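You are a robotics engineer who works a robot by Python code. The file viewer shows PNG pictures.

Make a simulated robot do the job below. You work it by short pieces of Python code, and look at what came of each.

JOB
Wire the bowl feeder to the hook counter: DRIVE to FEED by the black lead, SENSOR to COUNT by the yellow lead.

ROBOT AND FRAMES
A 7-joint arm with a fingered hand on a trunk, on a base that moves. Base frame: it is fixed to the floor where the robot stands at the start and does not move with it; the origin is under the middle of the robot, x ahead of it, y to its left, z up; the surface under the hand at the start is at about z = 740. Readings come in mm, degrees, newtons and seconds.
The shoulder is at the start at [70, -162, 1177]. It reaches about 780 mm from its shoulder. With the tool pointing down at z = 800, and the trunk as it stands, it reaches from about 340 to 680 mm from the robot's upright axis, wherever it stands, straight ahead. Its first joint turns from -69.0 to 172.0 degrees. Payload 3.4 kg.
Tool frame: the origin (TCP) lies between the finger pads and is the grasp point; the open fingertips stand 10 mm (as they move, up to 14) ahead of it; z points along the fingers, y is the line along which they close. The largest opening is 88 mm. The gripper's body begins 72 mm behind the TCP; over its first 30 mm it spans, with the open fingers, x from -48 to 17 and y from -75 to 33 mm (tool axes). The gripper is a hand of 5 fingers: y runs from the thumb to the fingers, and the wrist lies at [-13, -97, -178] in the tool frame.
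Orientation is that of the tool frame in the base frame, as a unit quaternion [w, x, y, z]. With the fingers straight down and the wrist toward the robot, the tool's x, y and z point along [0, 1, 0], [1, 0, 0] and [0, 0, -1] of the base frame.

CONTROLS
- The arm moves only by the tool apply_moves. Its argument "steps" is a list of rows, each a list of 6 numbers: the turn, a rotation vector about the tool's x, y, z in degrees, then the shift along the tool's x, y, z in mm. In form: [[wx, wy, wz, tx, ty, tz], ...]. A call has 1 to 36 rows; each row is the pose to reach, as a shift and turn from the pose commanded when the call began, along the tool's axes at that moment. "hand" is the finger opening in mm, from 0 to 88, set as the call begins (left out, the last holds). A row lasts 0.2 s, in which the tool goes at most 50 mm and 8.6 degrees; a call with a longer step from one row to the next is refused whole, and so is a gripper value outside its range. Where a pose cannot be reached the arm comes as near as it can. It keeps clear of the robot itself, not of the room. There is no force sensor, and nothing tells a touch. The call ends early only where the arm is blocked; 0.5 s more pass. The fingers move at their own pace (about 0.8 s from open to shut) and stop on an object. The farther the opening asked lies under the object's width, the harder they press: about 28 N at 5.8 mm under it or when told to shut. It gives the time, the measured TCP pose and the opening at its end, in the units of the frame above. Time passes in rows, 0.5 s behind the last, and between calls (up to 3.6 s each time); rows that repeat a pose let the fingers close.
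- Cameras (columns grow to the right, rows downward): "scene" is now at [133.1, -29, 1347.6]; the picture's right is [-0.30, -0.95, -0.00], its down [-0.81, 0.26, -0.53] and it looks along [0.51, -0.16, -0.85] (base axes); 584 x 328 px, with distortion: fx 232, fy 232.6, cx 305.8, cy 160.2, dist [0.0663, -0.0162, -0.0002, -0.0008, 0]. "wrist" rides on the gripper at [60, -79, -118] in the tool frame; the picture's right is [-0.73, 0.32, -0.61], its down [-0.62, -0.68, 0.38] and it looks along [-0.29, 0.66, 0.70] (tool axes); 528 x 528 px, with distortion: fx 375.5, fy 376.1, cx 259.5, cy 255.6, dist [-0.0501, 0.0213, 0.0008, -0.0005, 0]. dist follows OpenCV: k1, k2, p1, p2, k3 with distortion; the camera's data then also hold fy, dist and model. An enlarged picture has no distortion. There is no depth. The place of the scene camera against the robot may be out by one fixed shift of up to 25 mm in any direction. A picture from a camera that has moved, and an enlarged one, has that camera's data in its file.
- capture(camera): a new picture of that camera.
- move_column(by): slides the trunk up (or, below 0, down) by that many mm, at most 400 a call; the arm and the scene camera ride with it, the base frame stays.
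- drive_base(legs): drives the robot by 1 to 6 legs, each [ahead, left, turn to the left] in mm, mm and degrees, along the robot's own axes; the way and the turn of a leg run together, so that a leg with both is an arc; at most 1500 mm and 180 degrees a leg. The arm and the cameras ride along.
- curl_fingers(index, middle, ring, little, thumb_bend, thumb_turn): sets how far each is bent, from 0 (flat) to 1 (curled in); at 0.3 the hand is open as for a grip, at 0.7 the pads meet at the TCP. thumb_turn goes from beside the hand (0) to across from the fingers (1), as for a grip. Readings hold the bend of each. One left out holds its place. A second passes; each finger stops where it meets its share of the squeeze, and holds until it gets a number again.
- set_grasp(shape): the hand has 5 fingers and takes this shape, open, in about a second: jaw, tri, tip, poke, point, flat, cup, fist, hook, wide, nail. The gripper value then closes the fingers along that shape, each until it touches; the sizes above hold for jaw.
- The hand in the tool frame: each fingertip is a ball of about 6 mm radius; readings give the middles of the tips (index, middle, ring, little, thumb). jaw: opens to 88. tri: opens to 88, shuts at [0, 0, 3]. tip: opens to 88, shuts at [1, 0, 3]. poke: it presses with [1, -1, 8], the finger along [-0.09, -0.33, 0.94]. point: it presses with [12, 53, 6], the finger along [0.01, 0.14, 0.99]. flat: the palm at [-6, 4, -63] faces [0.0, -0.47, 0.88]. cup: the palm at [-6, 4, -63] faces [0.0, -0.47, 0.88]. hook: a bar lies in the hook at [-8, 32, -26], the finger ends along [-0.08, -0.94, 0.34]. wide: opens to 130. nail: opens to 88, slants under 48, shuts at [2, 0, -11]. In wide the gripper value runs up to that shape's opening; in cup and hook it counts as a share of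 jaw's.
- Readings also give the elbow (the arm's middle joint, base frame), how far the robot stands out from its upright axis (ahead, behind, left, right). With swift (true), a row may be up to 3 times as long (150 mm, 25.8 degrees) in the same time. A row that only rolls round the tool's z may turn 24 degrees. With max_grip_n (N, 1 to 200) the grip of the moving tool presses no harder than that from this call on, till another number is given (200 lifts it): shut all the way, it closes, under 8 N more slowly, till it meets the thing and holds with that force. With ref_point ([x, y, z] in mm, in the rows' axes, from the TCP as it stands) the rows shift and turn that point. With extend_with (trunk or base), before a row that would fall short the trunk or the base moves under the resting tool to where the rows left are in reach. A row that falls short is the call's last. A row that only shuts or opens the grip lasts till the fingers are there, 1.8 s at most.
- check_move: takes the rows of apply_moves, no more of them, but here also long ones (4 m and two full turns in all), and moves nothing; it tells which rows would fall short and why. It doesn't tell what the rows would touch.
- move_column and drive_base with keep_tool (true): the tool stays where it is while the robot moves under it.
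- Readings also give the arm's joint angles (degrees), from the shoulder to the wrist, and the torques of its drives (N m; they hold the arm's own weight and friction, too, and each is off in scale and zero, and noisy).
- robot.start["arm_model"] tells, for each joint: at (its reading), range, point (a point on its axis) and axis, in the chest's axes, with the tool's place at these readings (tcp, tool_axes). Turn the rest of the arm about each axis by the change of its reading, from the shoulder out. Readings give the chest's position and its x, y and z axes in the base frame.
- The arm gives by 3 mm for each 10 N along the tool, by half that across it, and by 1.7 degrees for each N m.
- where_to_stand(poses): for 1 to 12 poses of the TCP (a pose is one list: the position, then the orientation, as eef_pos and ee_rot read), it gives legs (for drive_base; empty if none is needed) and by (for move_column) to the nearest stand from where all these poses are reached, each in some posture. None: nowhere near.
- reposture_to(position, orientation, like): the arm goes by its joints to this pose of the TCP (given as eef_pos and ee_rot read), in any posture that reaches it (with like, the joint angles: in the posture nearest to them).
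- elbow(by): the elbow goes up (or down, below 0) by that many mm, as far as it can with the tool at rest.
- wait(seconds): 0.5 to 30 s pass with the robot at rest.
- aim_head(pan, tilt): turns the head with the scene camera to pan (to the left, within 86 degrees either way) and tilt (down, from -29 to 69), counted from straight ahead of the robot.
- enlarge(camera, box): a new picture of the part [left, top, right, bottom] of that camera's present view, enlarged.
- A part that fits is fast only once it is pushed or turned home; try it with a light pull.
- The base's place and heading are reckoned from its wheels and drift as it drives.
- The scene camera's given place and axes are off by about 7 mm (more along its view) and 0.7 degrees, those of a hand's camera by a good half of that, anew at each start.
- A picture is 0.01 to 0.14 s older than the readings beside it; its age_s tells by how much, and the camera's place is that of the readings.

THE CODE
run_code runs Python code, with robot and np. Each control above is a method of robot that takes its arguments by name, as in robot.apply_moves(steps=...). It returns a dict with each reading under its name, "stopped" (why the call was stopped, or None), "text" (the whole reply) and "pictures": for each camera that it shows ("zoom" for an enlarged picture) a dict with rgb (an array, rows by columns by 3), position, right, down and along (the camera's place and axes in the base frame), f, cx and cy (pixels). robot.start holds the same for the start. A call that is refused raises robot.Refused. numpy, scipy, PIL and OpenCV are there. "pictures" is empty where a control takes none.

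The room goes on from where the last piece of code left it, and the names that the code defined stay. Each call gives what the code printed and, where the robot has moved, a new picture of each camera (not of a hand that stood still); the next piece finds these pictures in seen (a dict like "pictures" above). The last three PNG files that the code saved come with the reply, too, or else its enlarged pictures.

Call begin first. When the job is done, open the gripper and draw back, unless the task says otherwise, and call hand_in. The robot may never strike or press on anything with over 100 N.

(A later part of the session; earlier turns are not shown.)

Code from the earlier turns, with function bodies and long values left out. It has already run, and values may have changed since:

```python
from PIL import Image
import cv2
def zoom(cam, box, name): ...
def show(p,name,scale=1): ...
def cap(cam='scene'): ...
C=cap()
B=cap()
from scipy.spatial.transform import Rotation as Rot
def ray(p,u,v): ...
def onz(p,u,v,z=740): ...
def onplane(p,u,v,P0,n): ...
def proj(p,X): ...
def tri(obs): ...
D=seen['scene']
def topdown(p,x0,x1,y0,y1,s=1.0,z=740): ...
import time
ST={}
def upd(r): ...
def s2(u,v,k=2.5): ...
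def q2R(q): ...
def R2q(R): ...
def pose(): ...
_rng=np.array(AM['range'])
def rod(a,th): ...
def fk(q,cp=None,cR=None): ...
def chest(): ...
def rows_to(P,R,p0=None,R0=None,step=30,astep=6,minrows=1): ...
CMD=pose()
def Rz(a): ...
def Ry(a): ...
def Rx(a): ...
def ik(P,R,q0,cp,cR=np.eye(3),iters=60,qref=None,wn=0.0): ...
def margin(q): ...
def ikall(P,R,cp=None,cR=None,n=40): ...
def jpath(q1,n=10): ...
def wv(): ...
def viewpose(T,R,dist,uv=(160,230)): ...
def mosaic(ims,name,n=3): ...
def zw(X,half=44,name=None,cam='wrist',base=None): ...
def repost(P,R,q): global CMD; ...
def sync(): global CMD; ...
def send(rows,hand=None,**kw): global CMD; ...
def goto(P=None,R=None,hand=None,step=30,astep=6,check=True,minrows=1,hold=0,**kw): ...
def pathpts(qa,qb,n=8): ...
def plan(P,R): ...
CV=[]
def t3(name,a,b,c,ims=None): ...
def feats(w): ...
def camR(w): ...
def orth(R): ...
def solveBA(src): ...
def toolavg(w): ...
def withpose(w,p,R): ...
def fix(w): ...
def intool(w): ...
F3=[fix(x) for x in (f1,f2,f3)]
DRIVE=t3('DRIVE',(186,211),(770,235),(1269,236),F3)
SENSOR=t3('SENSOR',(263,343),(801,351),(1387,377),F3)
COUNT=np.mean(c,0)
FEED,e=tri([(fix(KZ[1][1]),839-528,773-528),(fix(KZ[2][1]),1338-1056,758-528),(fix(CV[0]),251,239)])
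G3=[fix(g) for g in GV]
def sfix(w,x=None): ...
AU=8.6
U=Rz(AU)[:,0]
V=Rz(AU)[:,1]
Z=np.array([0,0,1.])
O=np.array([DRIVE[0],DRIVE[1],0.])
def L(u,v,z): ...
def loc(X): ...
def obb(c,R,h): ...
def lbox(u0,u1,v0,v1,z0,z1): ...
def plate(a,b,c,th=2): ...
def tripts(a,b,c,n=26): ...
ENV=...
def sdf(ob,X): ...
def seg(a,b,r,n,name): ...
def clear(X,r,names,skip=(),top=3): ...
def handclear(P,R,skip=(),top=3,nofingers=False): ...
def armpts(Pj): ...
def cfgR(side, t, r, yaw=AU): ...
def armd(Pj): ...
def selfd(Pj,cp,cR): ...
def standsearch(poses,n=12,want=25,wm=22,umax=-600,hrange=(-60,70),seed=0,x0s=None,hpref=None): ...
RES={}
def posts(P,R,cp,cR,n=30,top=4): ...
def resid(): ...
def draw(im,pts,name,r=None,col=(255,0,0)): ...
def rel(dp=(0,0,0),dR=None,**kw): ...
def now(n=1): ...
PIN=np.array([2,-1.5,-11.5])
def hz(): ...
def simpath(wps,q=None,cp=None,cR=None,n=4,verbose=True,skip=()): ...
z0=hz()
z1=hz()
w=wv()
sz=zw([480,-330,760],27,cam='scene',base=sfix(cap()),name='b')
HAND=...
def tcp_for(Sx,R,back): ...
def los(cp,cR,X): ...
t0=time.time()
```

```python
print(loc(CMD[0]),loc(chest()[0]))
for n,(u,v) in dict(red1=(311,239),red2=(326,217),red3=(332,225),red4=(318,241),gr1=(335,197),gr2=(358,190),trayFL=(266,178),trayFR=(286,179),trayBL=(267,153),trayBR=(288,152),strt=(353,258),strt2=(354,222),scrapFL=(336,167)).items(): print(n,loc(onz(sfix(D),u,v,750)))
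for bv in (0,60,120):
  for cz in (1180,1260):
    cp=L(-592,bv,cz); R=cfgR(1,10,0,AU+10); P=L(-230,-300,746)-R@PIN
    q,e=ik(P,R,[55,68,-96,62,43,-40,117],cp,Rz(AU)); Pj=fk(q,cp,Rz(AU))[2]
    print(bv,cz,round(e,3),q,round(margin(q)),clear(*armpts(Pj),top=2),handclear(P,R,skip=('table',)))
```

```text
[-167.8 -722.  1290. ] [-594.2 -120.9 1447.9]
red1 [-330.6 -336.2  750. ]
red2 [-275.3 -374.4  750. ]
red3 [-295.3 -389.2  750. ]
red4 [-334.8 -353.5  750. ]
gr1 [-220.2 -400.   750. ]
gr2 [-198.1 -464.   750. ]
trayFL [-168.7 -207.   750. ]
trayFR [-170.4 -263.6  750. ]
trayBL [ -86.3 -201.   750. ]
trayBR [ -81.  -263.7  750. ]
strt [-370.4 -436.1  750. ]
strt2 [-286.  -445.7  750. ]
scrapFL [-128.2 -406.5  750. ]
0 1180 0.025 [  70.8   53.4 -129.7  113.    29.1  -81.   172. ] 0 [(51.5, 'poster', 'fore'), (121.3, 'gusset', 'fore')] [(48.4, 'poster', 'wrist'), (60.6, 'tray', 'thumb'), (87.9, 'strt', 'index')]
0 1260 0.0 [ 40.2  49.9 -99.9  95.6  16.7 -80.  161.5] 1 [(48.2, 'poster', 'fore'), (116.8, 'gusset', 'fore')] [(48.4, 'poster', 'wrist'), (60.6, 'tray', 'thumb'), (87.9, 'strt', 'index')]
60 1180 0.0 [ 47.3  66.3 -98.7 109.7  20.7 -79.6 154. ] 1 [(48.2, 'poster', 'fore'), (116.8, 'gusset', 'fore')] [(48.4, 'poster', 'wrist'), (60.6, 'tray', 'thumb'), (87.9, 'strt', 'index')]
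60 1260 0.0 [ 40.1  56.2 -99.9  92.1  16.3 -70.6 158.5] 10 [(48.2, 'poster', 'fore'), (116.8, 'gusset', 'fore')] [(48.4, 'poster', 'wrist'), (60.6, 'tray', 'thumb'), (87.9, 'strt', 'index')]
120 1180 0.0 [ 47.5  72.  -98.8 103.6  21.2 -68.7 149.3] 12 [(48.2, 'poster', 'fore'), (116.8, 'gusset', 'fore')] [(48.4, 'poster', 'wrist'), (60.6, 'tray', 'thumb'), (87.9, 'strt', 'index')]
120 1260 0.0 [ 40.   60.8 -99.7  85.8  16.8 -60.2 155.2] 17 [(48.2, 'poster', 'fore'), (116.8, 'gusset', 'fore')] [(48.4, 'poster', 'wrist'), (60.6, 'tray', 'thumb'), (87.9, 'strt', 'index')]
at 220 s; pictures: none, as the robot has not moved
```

```python
LAY=[((-133,-355,1350),60,15,0,1448),((-133,-355,1290),60,15,0,1448),((-190,-352,1245),55,12,0,1448),((-250,-320,1185),48,10,0,1448),((-310,-260,1100),40,5,5,1400),((-330,-210,1030),30,0,10,1350),((-290,-215,950),20,0,10,1300),((-280,-270,860),12,0,10,1250),((-240,-290,790),5,0,10,1230),((-225,-290,747),0,0,10,1230)]
def laypose(k):
    p,t,r,y,cz=LAY[k]; R=cfgR(1,t,r,AU+y); return L(*p)-R@PIN,R,cz
for bu,bv,hd in [(-700,120,0),(-760,100,0),(-760,150,15),(-700,200,15),(-740,120,25),(-800,0,10)]:
    q=np.array([75,100,-90,100,45,-50,140.]); ms=[]
    for k in range(len(LAY)):
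        P,R,cz=laypose(k); cp=L(bu,bv,cz); best=None
        for dq in ([0]*7,[10,0,-15,0,0,0,0],[-10,0,15,0,0,0,0],[0,0,0,0,15,0,-15]):
            q2,e=ik(P,R,q+dq,cp,Rz(AU+hd)); sc=margin(q2)-e*2000
            if best is None or sc>best[0]: best=(sc,q2)
        q=best[1]; ms.append(round(best[0]))
    print(bu,bv,hd,ms,q,clear(*armpts(fk(q,cp,Rz(AU+hd))[2]),top=1))
```

```text
-700 120 0 [20, 14, 10, 2, 3, -108, 1, 11, 20, 22] [  66.7   43.  -125.1   63.4   52.2  -55.8  134.8] [(22.1, 'poster', 'fore')]
-760 100 0 [21, 19, 18, 13, 3, -88, 3, 13, 22, 25] [  63.7   30.4 -121.7   40.    63.7  -53.4  120.1] [(22.1, 'poster', 'fore')]
-760 150 15 [29, 17, 10, 4, 6, 5, 11, 22, 28, 33] [  53.1   53.6 -107.5   44.4   59.6  -47.9  118. ] [(22.1, 'poster', 'fore')]
-700 200 15 [36, 28, 26, 20, 13, 10, 15, 23, 34, 38] [  48.4   64.6 -107.2   55.7   53.   -43.4  124.8] [(22.1, 'poster', 'fore')]
-740 120 25 [26, 19, 24, 19, 10, 3, 7, 14, 26, 31] [  52.1   67.5 -115.6   62.9   55.8  -47.   136.7] [(22.1, 'poster', 'fore')]
-800 0 10 [9, 9, 7, 1, -227, -378, -80, 8, 18, 21] [  65.6   30.1 -126.3   43.3   69.6  -58.1  129.2] [(22.1, 'poster', 'fore')]
at 220 s; pictures: none, as the robot has not moved
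```

```python
R=cfgR(1,60,15,AU); P=L(-175,-722,1365)
q,e=ik(P,R,[85,100,-85,100,50,-55,135],*chest()); print(q,e); jpath(q,4)
goto(P,cfgR(1,60,25,AU+8),step=10,astep=2); print(ST['joint angles'])
```

```text
[ 86.2 107.2 -84.   99.2  58.  -43.1 125.2] 5.837279703523524e-06
0.0 tcp [ 479.8 -335.7 1294.2] elbow [  62.2 -261.9 1458.1] wrist [ 312.9 -258.9 1380.2]
0.25 tcp [ 479.2 -340.4 1310.8] elbow [  57.4 -261.8 1457.9] wrist [ 313.8 -265.9 1401.9]
0.5 tcp [ 477.8 -341.8 1327.9] elbow [  52.4 -261.8 1457.4] wrist [ 312.6 -273.  1423.4]
0.75 tcp [ 475.7 -340.3 1345.7] elbow [  47.4 -261.6 1456.3] wrist [ 309.1 -280.2 1444.7]
1.0 tcp [ 472.9 -336.1 1365. ] elbow [  42.4 -261.4 1454.8] wrist [ 303.4 -287.5 1465.4]
lag [ 0.7 -3.   2.3] 0.2 None
[67.1, 107.3, -69.4, 88.4, 93.3, -36.6, 98.9]
at 223 s; pictures: scene, wrist
```

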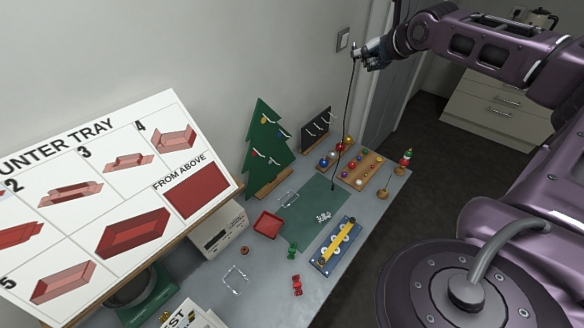

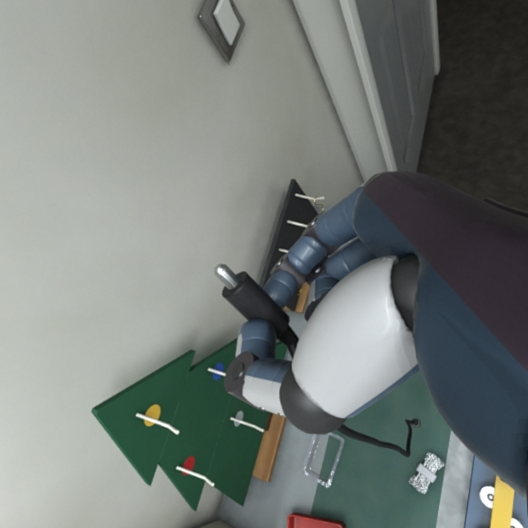

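```python
Cf=sfix(C)
for n,(u,v) in dict(post1=(430,440),post2=(25,578),leg=(558,455),pan=(470,381),corner=(420,352)).items(): print(n,loc(onz(Cf,u/2,v/2,0)))
Bf=sfix(B)
for n,(u,v) in dict(box=(1000,520),box2=(1085,537)).items(): print(n,loc(onz(Bf,u/2,v/2,0)))
def basepose():
    cp,cR=chest(); l=loc(cp); return l[0],l[1],np.degrees(np.arctan2(cR[1,0],cR[0,0]))-AU
def drive_to(u,v,h=None,keep=False):
    bu,bv,bh=basepose(); legs=[]
    d=Rz(-bh)@np.array([u-bu,v-bv,0])
    if np.linalg.norm(d)>2: legs.append([float(d[0]),float(d[1]),0])
    if h is not None and abs(h-bh)>0.3: legs.append([0,0,float(h-bh)])
    r=upd(robot.drive_base(legs=legs,keep_tool=keep)); sync(); print('base',np.array(basepose()),'tcp',loc(CMD[0]),ST['joint angles']); return r
goto(L(-175,-620,1365),step=8)
drive_to(-640,-20,10,keep=True)
goto(L(-175,-520,1365),step=8)
drive_to(-680,100,15,keep=True)
goto(L(-160,-420,1365),step=8)
drive_to(-700,200,15,keep=True)
goto(L(-135,-355,1355),cfgR(1,60,20,AU),step=6); print(ST['joint angles'])
upd(robot.aim_head(pan=-55,tilt=52))
```

```text
post1 [-693.8  751.3    0. ]
post2 [-1675.2   768.1     0. ]
leg [-330.5  529.     0. ]
pan [-526.4  939.7    0. ]
corner [-670.8 1156.3    0. ]
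box [-1498.  -1200.6     0. ]
box2 [-1704.3 -1200.      0. ]
base [-638.1  -22.7    9.8] tcp [-176.1 -622.3 1366.1] [68.4, 113.5, -75.2, 82.7, 98.7, -33.8, 95.4]
base [-678.9  101.5   15.1] tcp [-176.7 -520.9 1364.3] [68.3, 110.4, -75.8, 67.4, 108.4, -35.4, 83.2]
base [-700.4  203.5   15. ] tcp [-161.  -417.3 1364.1] [63.4, 103.3, -68.8, 60.1, 106.3, -37.2, 83.7]
[52.6, 105.8, -63.1, 84.0, 62.6, -36.3, 137.5]
at 250 s; pictures: scene, wrist
```

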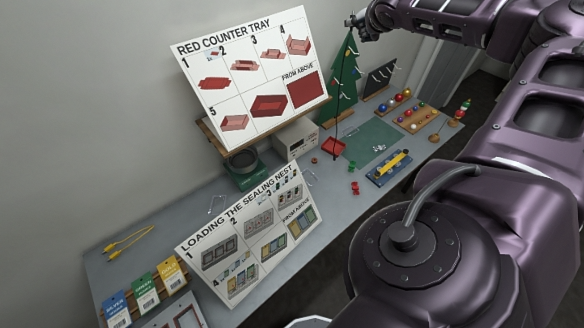

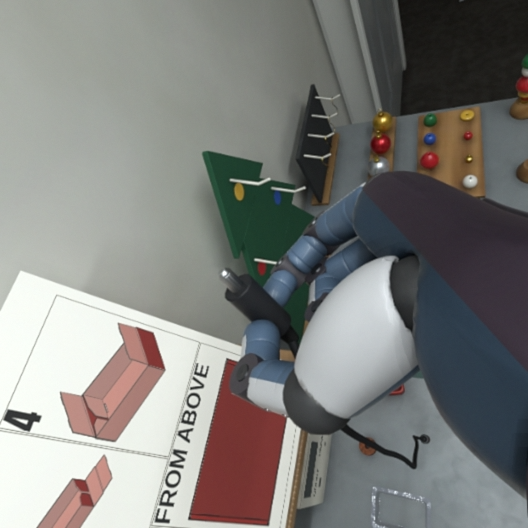

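```python
upd(robot.wait(seconds=2)); w=wv(); sc=cap()
X,e=tri([(fix(w),426,439),(sfix(sc),335,164)]); print(loc(X),e)
def look(name=None,c=(-220,-290,750),half=36):
    return zw(L(*c),half,cam='scene',base=sfix(cap()),name=name)
def lay(k,off=(0,0,0),step=8):
    P,R,cz=laypose(k); P=P+L(*off)-O
    dz=cz-ST['chest position'][2]
    if dz<-15:
        # half of the sideways way, then the trunk, then the rest
        Pm=(CMD[0]+P)/2; Pm[2]=(CMD[0][2]+P[2]-dz)/2
        goto(Pm,Rot.from_matrix([CMD[1],R]).mean().as_matrix(),step=step,astep=2)
        upd(robot.move_column(by=float(dz))); sync()
    goto(P,R,step=step,astep=2); print(k,loc(CMD[0]),ST['joint angles'])
goto(L(-135,-355,1292),step=6); s0=look()
lay(2); s1=look()
mosaic([s0,s1],'a',2)
```

```text
[-169.2 -353.3  780.2] [4.8 4.8]
2 [-181.7 -351.8 1236.6] [64.1, 105.9, -94.5, 91.8, 26.4, -30.6, 167.8]
at 259 s; pictures: scene, wrist, a.png
```

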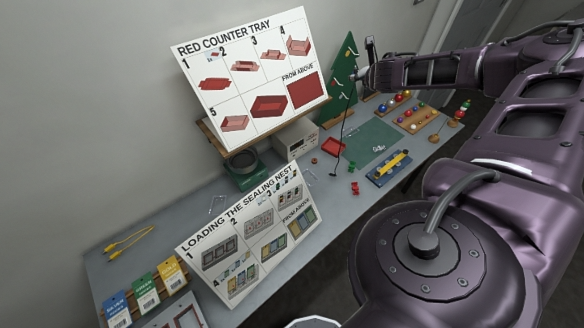

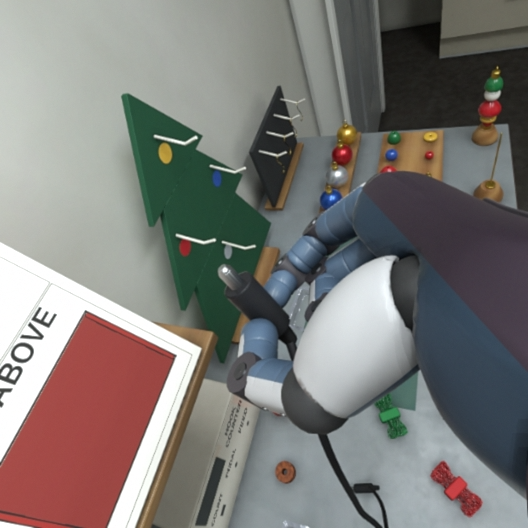

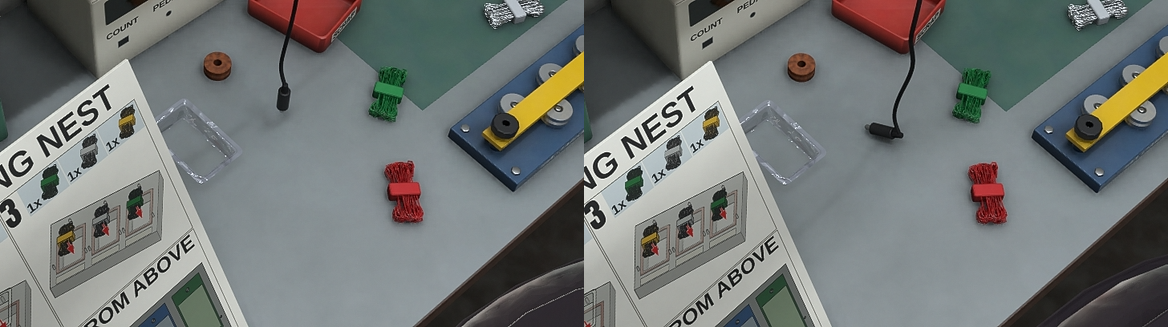

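```python
LAY[3]=((-255,-345,1175),48,14,8,1448); LAY[4]=((-325,-320,1095),40,12,12,1400); LAY[5]=((-335,-240,1015),30,8,18,1350)
lay(3); s0=look(c=(-260,-270,750)); lay(4); s1=look(c=(-260,-270,750)); lay(5); s2_=look(c=(-260,-270,750))
mosaic([s0,s1,s2_,hz()['rgb'][:327,:528].repeat(1,0)[:, np.linspace(0,527,584).astype(int)]] if s0['rgb'].shape[0]==327 else [s0,s1,s2_],'a',2)
```

```text
3 [-248.  -343.2 1165.7] [78.1, 112.2, -114.8, 93.3, 27.1, -19.2, 155.3]
4 [-319.4 -318.2 1084.8] [83.1, 120.0, -124.5, 101.5, 20.3, -20.5, 149.1]
5 [-331.2 -238.7 1003.9] [84.4, 117.1, -130.2, 116.0, 11.8, -38.6, 147.9]
at 272 s; pictures: scene, wrist, a.png
```

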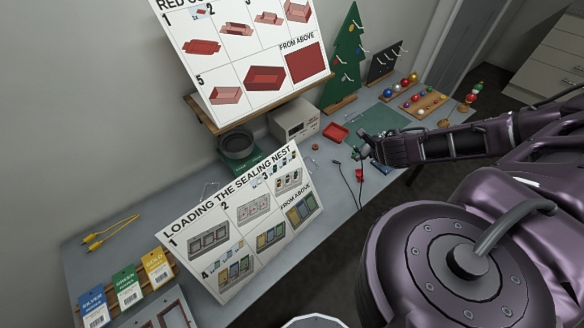

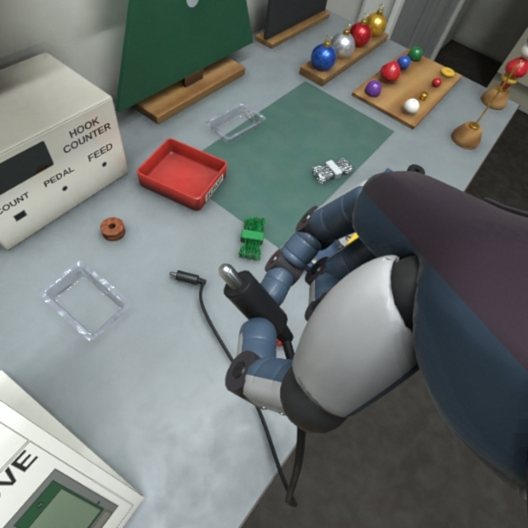

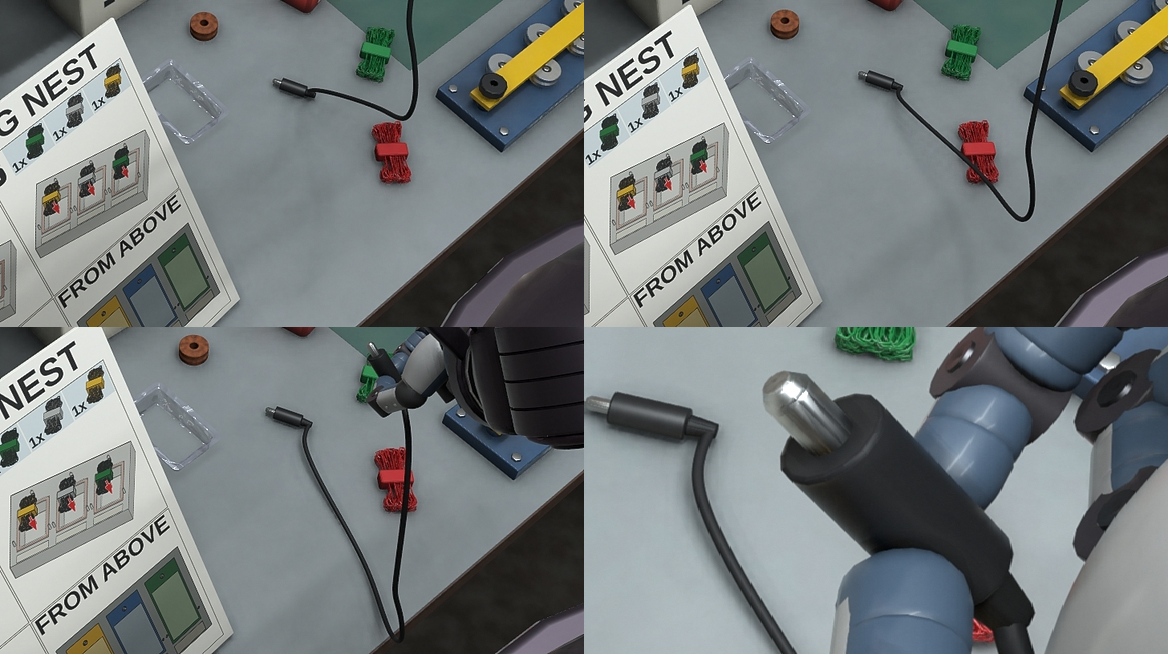

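```python
LAY[6]=((-265,-215,950),20,4,25,1300); LAY[7]=((-245,-235,860),10,0,30,1250)
for k in (6,7):
    P,R,cz=laypose(k); cp=chest()[0].copy(); cp[2]=cz; simpath([(P,R)],cp=cp,cR=chest()[1],n=1)
lay(6); s0=look(c=(-280,-250,750)); show(s0,'a')
print(ST['elbow'],clear(*armpts(fk(ST['joint angles'],*chest())[2])))
```

```text
[310.2 152.3 938.4] e 0.0 mg 21 [  81.5   99.7 -125.8  108.8   21.9  -45.8  139.2] (77.8, 'poster', 'thumb') self 156
[331.8 133.8 848.3] e 0.0 mg 15 [  80.8   88.4 -132.1   96.5   23.3  -44.3  135.7] (42.9, 'poster', 'cam') self 163
6 [-262.8 -214.8  938.4] [81.1, 99.5, -125.4, 109.1, 21.6, -46.3, 139.6]
[39.7, 88.8, 1287.0] [(182.0, 'poster', 'fore'), (204.7, 'gusset', 'fore'), (262.6, 'shelf', 'fore')]
at 281 s; pictures: scene, wrist, a.png
```

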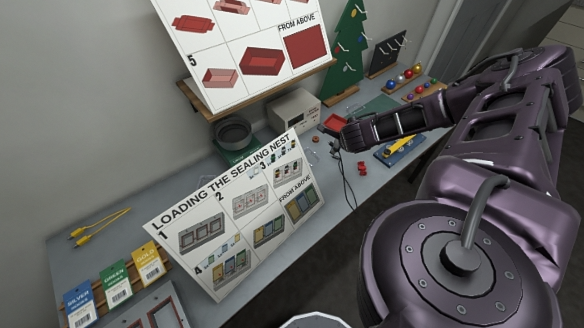

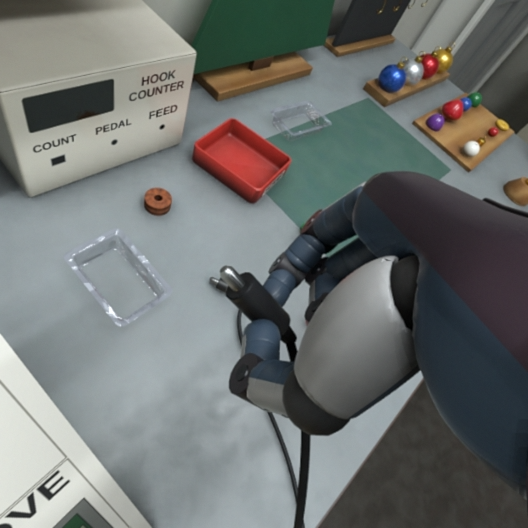

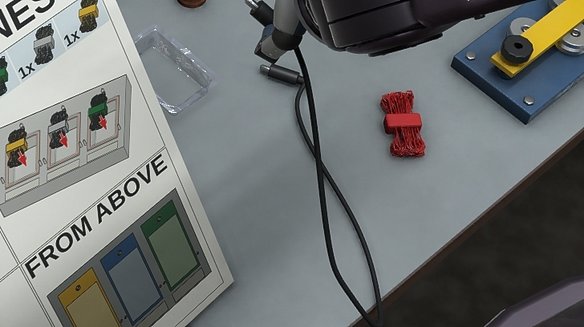

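```python
goto(L(-230,-300,935),cfgR(1,15,0,AU+15),step=8,astep=2)
w=fix(wv())
def tdl(p,u0,u1,v0,v1,s=2.0,z=745,name='a'):
    us=np.arange(u1,u0,-1/s); vs=np.arange(v1,v0,-1/s); UU,VV=np.meshgrid(us,vs,indexing='ij')
    X=O+UU.ravel()[:,None]*U+VV.ravel()[:,None]*V+z*Z
    uv=proj(p,X).astype(np.float32); d=(X-p['position'])@p['along']; uv[d<0.25*np.linalg.norm(X-p['position'],axis=1)]=-10
    uv=uv.reshape(UU.shape+(2,)); img=cv2.remap(p['rgb'],uv[...,0],uv[...,1],cv2.INTER_CUBIC)
    for u in np.arange(np.ceil(u0/50)*50,u1,50):
        y=int((u1-u)*s); cv2.line(img,(0,y),(img.shape[1],y),(255,255,0),1); cv2.putText(img,'%d'%u,(2,y-2),0,0.4,(255,255,0))
    for v in np.arange(np.ceil(v0/50)*50,v1,50):
        x=int((v1-v)*s); cv2.line(img,(x,0),(x,img.shape[0]),(255,255,0),1); cv2.putText(img,'%d'%v,(x+2,12),0,0.4,(255,255,0))
    if name: Image.fromarray(img).save(name+'.png')
    return img
tdl(w,-400,20,-520,-100); look('b',c=(-280,-270,750),half=45)
```

```text
at 285 s; pictures: scene, wrist, a.png, b.png
```

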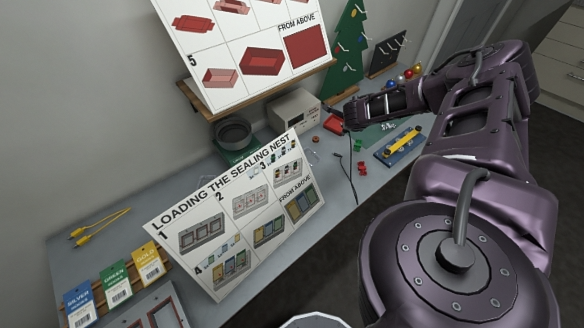

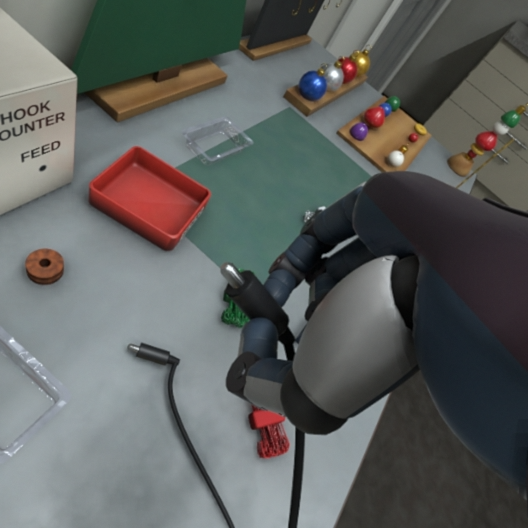

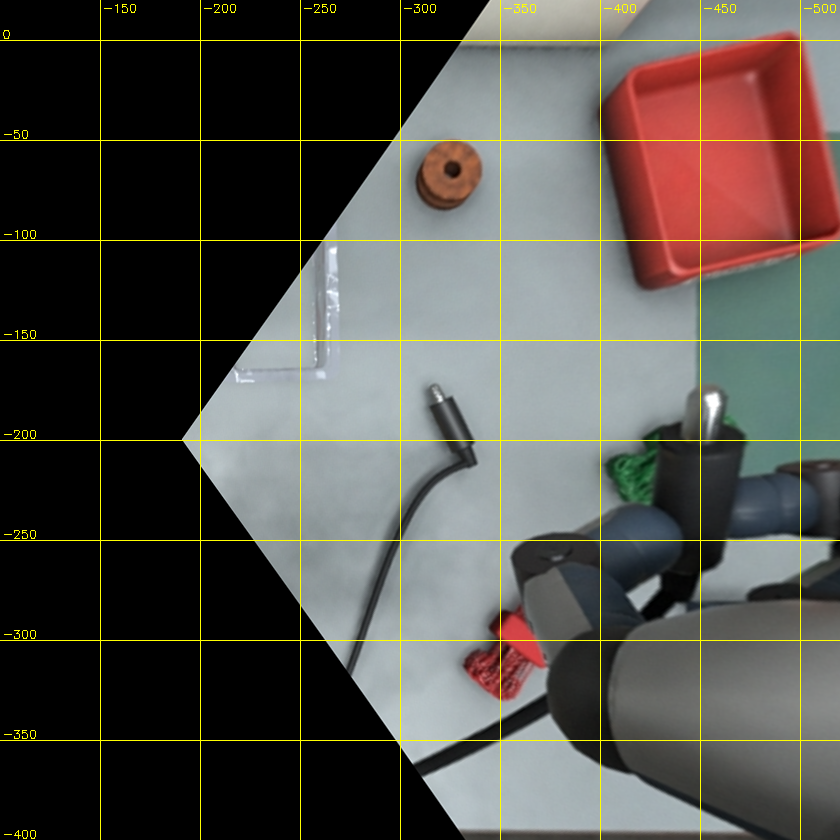

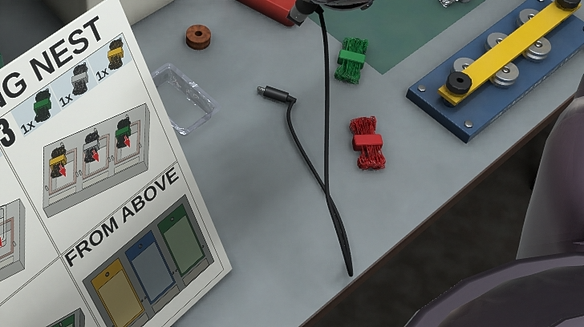

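```python
LAY[7]=((-170,-385,870),8,0,0,1250); LAY[8]=((-135,-365,790),0,0,0,1215)
for k in (7,8):
    P,R,cz=laypose(k); cp=chest()[0].copy(); cp[2]=cz; simpath([(P,R)],cp=cp,cR=chest()[1],n=1)
```

```text
[427.3  -3.7 858.3] e 0.0 mg 25 [  62.6   62.6 -121.6   27.1   92.5  -37.9   93.4] (71.0, 'shelf', 'cam') self 160
[457.3  21.1 778.5] e 0.284 mg 7 [  52.4   50.3 -135.1    9.2  127.   -41.8   77.1] (33.2, 'scrap', 'index') self 144
at 285 s; pictures: none, as the robot has not moved
```

```python
goto(L(-185,-375,900),cfgR(1,10,0,AU+5),step=8,astep=2)
drive_to(-620,70,8,keep=True)
LAY[7]=((-165,-385,850),6,0,0,1260); LAY[8]=((-135,-365,790),0,0,0,1230)
for k in (7,8):
    P,R,cz=laypose(k); cp=chest()[0].copy(); cp[2]=cz; simpath([(P,R)],cp=cp,cR=chest()[1],n=1)
lay(7); look('a',c=(-260,-290,750),half=45)
```

```text
base [-621.5   68.3    8.1] tcp [-184.6 -376.8  899.3] [77.3, 77.2, -123.3, 97.4, 37.5, -64.3, 146.7]
[431.8  -3.  838.4] e 0.0 mg 19 [  74.7   68.6 -123.6   83.5   47.8  -61.9  143.8] (74.0, 'strt', 'ring') self 165
[457.3  21.1 778.5] e 0.0 mg 20 [  71.    56.3 -123.8   67.8   59.4  -60.7  135.3] (33.2, 'scrap', 'index') self 160
lag [0.5 2.4 2.9] 0.2 None
7 [-165.8 -386.5  838.4] [71.4, 69.7, -118.9, 83.7, 46.6, -62.7, 142.6]
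at 299 s; pictures: scene, wrist, a.png
```

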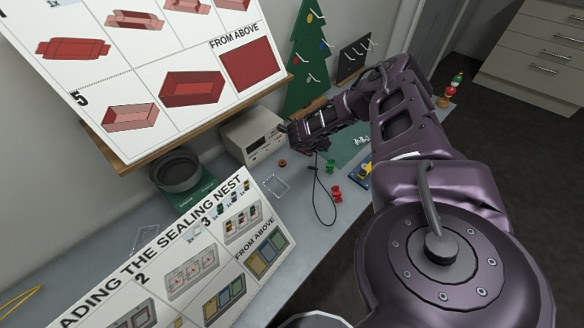

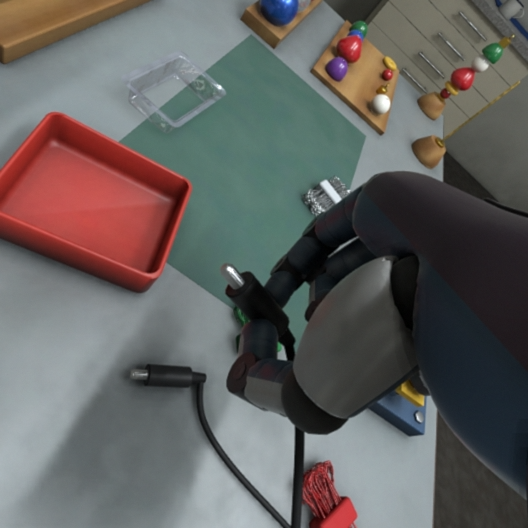

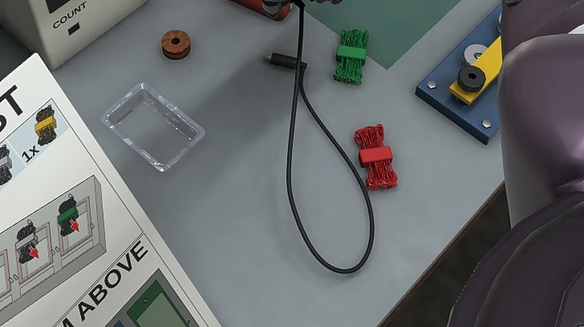

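```python
LAY[8]=((-125,-322,800),0,0,0,1230); lay(8); w=fix(wv()); tdl(w,-300,20,-480,-200,s=2.5); look('b',c=(-220,-290,750),half=40)
print(handclear(*CMD))
```

```text
lag [ 1.1 -3.  -0.6] 0.1 None
8 [-127.  -323.5  788.5] [69.0, 55.0, -115.8, 73.1, 55.4, -69.5, 138.5]
[(38.7, 'tray', 'thumb'), (51.5, 'table', 'thumb'), (52.1, 'spool', 'thumb')]
at 303 s; pictures: scene, wrist, a.png, b.png
```

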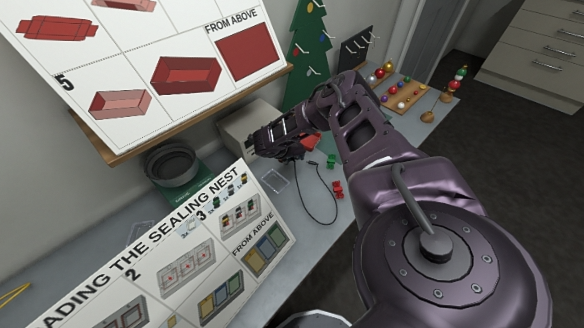

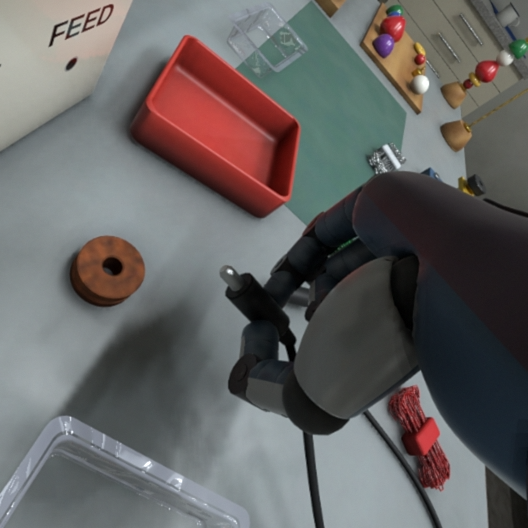

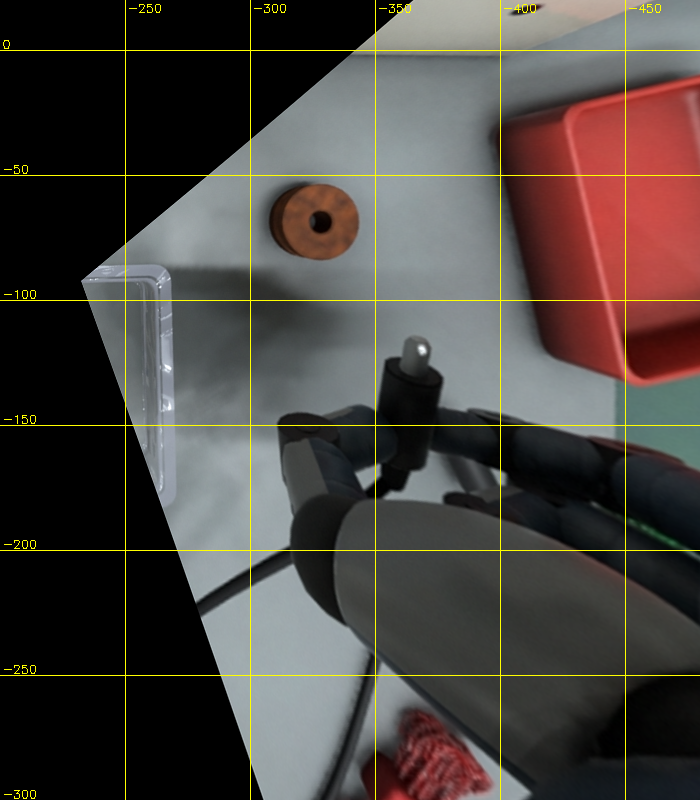

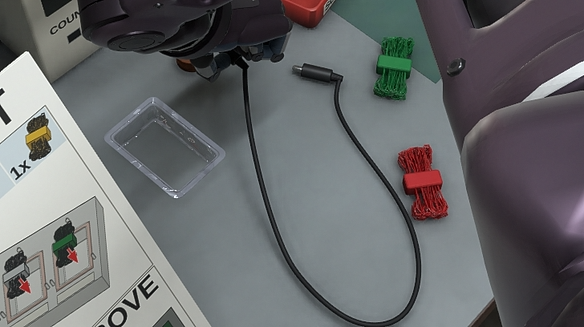

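```python
R=cfgR(1,0,0,AU)
goto(L(-130,-322,760)-R@PIN,R,step=8); z0=hz()
goto(L(-130,-322,748)-R@PIN,R,step=3); resid(); z1=hz()
send([[0]*6]*5,hand=24); z2=hz()
rel([0,0,45],step=8); w=wv(); z3=zw(L(-130,-322,746),70,base=fix(w))
mosaic([z0,z1,z2,z3],'a',2); look('b',c=(-220,-290,750),half=40)
```

```text
meas-cmd [-0.96, 0.16, -1.13] [-0.08, -0.23, 0.04] w 6.8
at 310 s; pictures: scene, wrist, a.png, b.png
```

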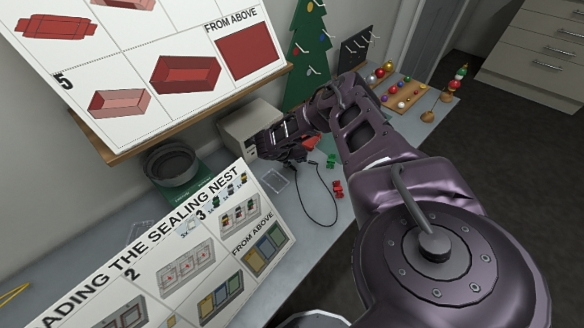

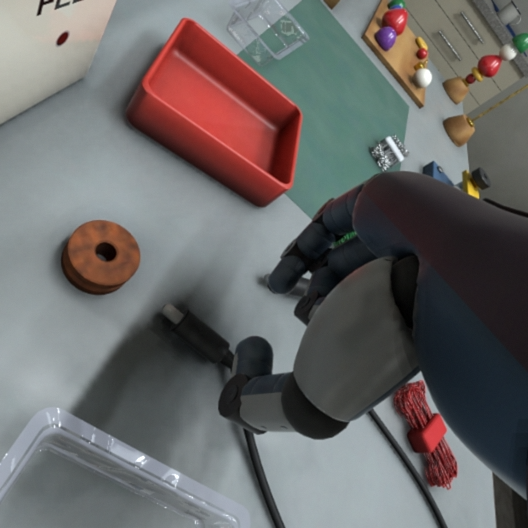

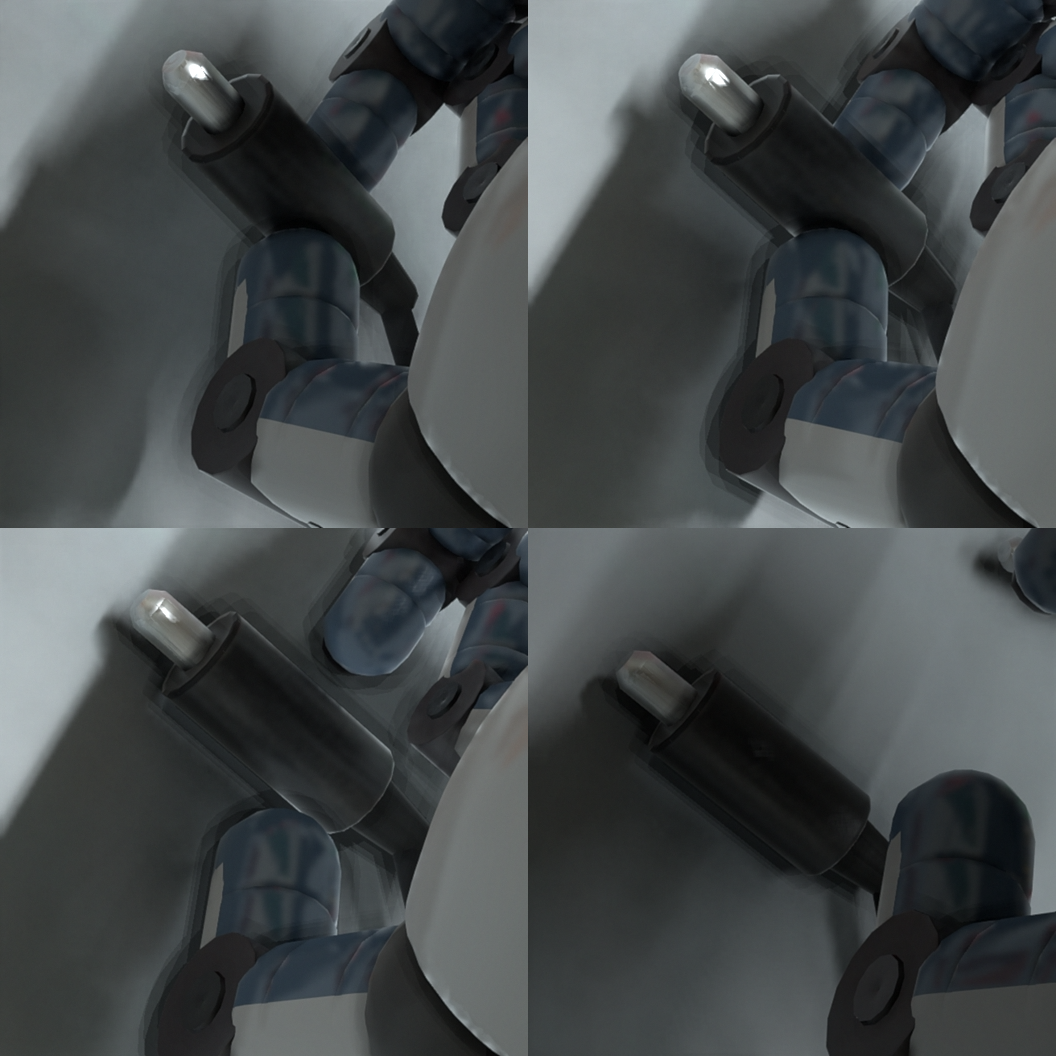

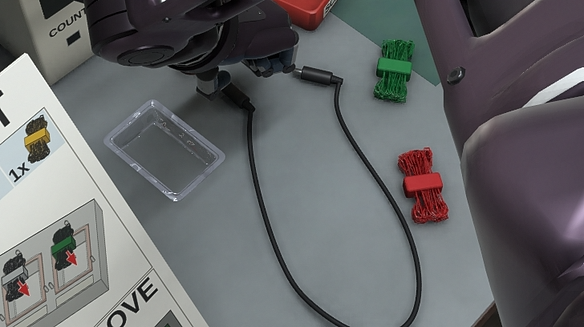

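```python
rel([0,0,60],step=15)
def standsearch2(poses,vr,n=10,seed=0,**kw):
    rs=np.random.RandomState(seed); x0s=[]
    for k in range(n):
        x=np.r_[-6.0,rs.uniform(*vr)/100,rs.uniform(0,70)/30,rs.uniform(10.5,13.8)]
        q,e=ik(*poses[0],rs.uniform(_rng[:,0]*.7,_rng[:,1]*.7),L(x[0]*100,x[1]*100,x[3]*100),Rz(AU+x[2]*30))
        x0s.append(np.r_[x,np.tile(q,len(poses))/30])
    return standsearch(poses,x0s=x0s,**kw)
t0=time.time()
for t,r in [(15,40),(25,40),(15,60)]:
    R=cfgR(1,t,r); print('DRIVE',t,r); standsearch2([(tcp_for(DRIVE,R,30),R)],(-400,-150),n=8,umax=-580,hrange=(-20,90))
print(time.time()-t0)
```

```text
DRIVE 15 40
5.4 base [-581.8  223.9 1357.4] head 48 q [  24.    61.1 -120.6   43.3   44.5   15.1 -150.5] mg 22 [(15.3, 'poster', 'fore'), (16.4, 'shelf', 'fore')] elb [-185.9   39.3 1196.2]
5.8 base [-583.6  132.2 1396.4] head 54 q [  24.6   52.4 -125.5   38.7   56.1   11.4 -149.7] mg 22 [(15.5, 'shelf', 'fore'), (16.1, 'poster', 'fore')] elb [-184.6   18.7 1202. ]
12.6 base [-580.  -181.2 1318.3] head 44 q [  56.1   31.7 -110.6   54.2 -111.8   38.6    7.1] mg 36 [(12.3, 'poster', 'fore'), (12.7, 'shelf', 'fore')] elb [-160.5 -188.6 1156.2]
15.1 base [-580.   141.5 1377.2] head 38 q [  45.6   15.7  134.7   48.4  128.6   39.7 -146.4] mg 12 [(6.3, 'poster', 'fore'), (26.4, 'shelf', 'fore')] elb [-210.1   95.9 1159. ]
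DRIVE 25 40
15.4 base [-580.1  125.2 1336.6] head 73 q [  12.4   67.5 -125.5   65.6  -48.3  -28.1  -26.1] mg 21 [(8.6, 'poster', 'fore'), (14.4, 'gusset', 'fore')] elb [-138.8   74.2 1197.7]
15.8 base [-580.   113.2 1345.1] head 70 q [  16.9   66.8 -125.4   65.5  -44.1  -24.9  -33.4] mg 22 [(8.7, 'poster', 'fore'), (14.7, 'gusset', 'fore')] elb [-139.    55.8 1204.2]
19.3 base [-580.1   22.1 1357.7] head 63 q [  38.3   61.4 -128.7   69.9   -1.2  -20.7  -83.5] mg 18 [(8.5, 'poster', 'fore'), (13.5, 'gusset', 'fore')] elb [-133.5  -28.7 1216.1]
93.6 base [-581.7   42.9 1439.9] head 56 q [  23.    19.1  121.8   21.8  145.4   21.7 -113.3] mg 19 [(-19.8, 'poster', 'fore'), (4.9, 'gusset', 'fore')] elb [-253.3   20.4 1173.1]
DRIVE 15 60
0.0 base [-581.7 -272.7 1064.9] head 21 q [  77.3   13.5  -94.3   70.3 -108.4   55.5    3.9] mg 25 [(25.0, 'poster', 'fore'), (34.1, 'gusset', 'fore')] elb [-164.4 -333.2  996. ]
8.2 base [-580.9 -329.2 1154.9] head 41 q [  77.    26.6 -114.1   67.2   73.5  -35.9 -162.3] mg 10 [(17.4, 'poster', 'fore'), (18.8, 'shelf', 'fore')] elb [-138.3 -305.9 1079.5]
12.1 base [-606.8 -239.3 1159.6] head 36 q [ 39.4  27.8 -42.7  73.8  43.5 -66.3 164.3] mg 8 [(14.8, 'poster', 'fore'), (35.5, 'gusset', 'fore')] elb [-223.  -313.   955.6]
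12.7 base [-580.     6.3 1365.7] head 49 q [  38.7   51.7 -125.    52.2 -105.7  -15.9    8.4] mg 22 [(9.0, 'poster', 'fore'), (13.5, 'shelf', 'fore')] elb [-163.3 -103.8 1192.5]
13.92351770401001
at 311 s; pictures: scene, wrist
```

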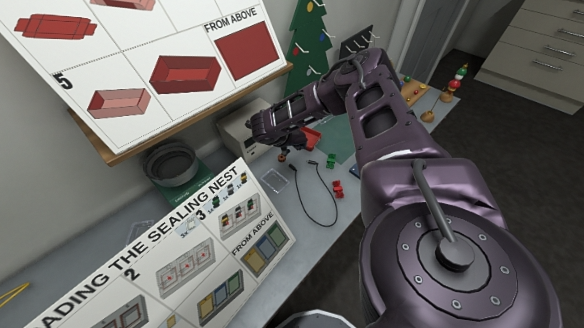

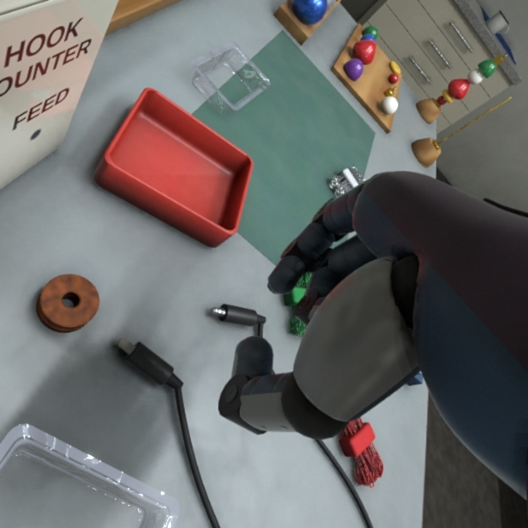

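```python
print(loc(t3('near',(130,338),(675,322),(1236,380),F3)), loc(t3('band',(40,265),(615,255),(1145,320),F3)))
for im,uv in ((F3[1],(535-528,235)),(F3[1],(560-528,200)),(F3[1],(688-528,318)),(F3[1],(668-528,337))): print(loc(onz(im,*uv,748)))
a1=tdl(fix(CV[2]),-260,60,-300,100,s=2,z=748,name=None); a2=tdl(G3[0],-260,60,-300,100,s=2,z=748,name=None)
mosaic([a1,a2],'a',2)
```

```text
near [512.9 351.6 751.3] [1.1 1.4 0.9]
band [482.4 365.8 753.7] [2.3 0.9 2.1]
[-32.6 -48.  751.3] [-60.6 -29.4 753.7]
[-90.3 -35.  748. ]
[-78.1  -3.4 748. ]
[-20.6 -32.2 748. ]
[-33.2 -51.6 748. ]
at 311 s; pictures: a.png
```

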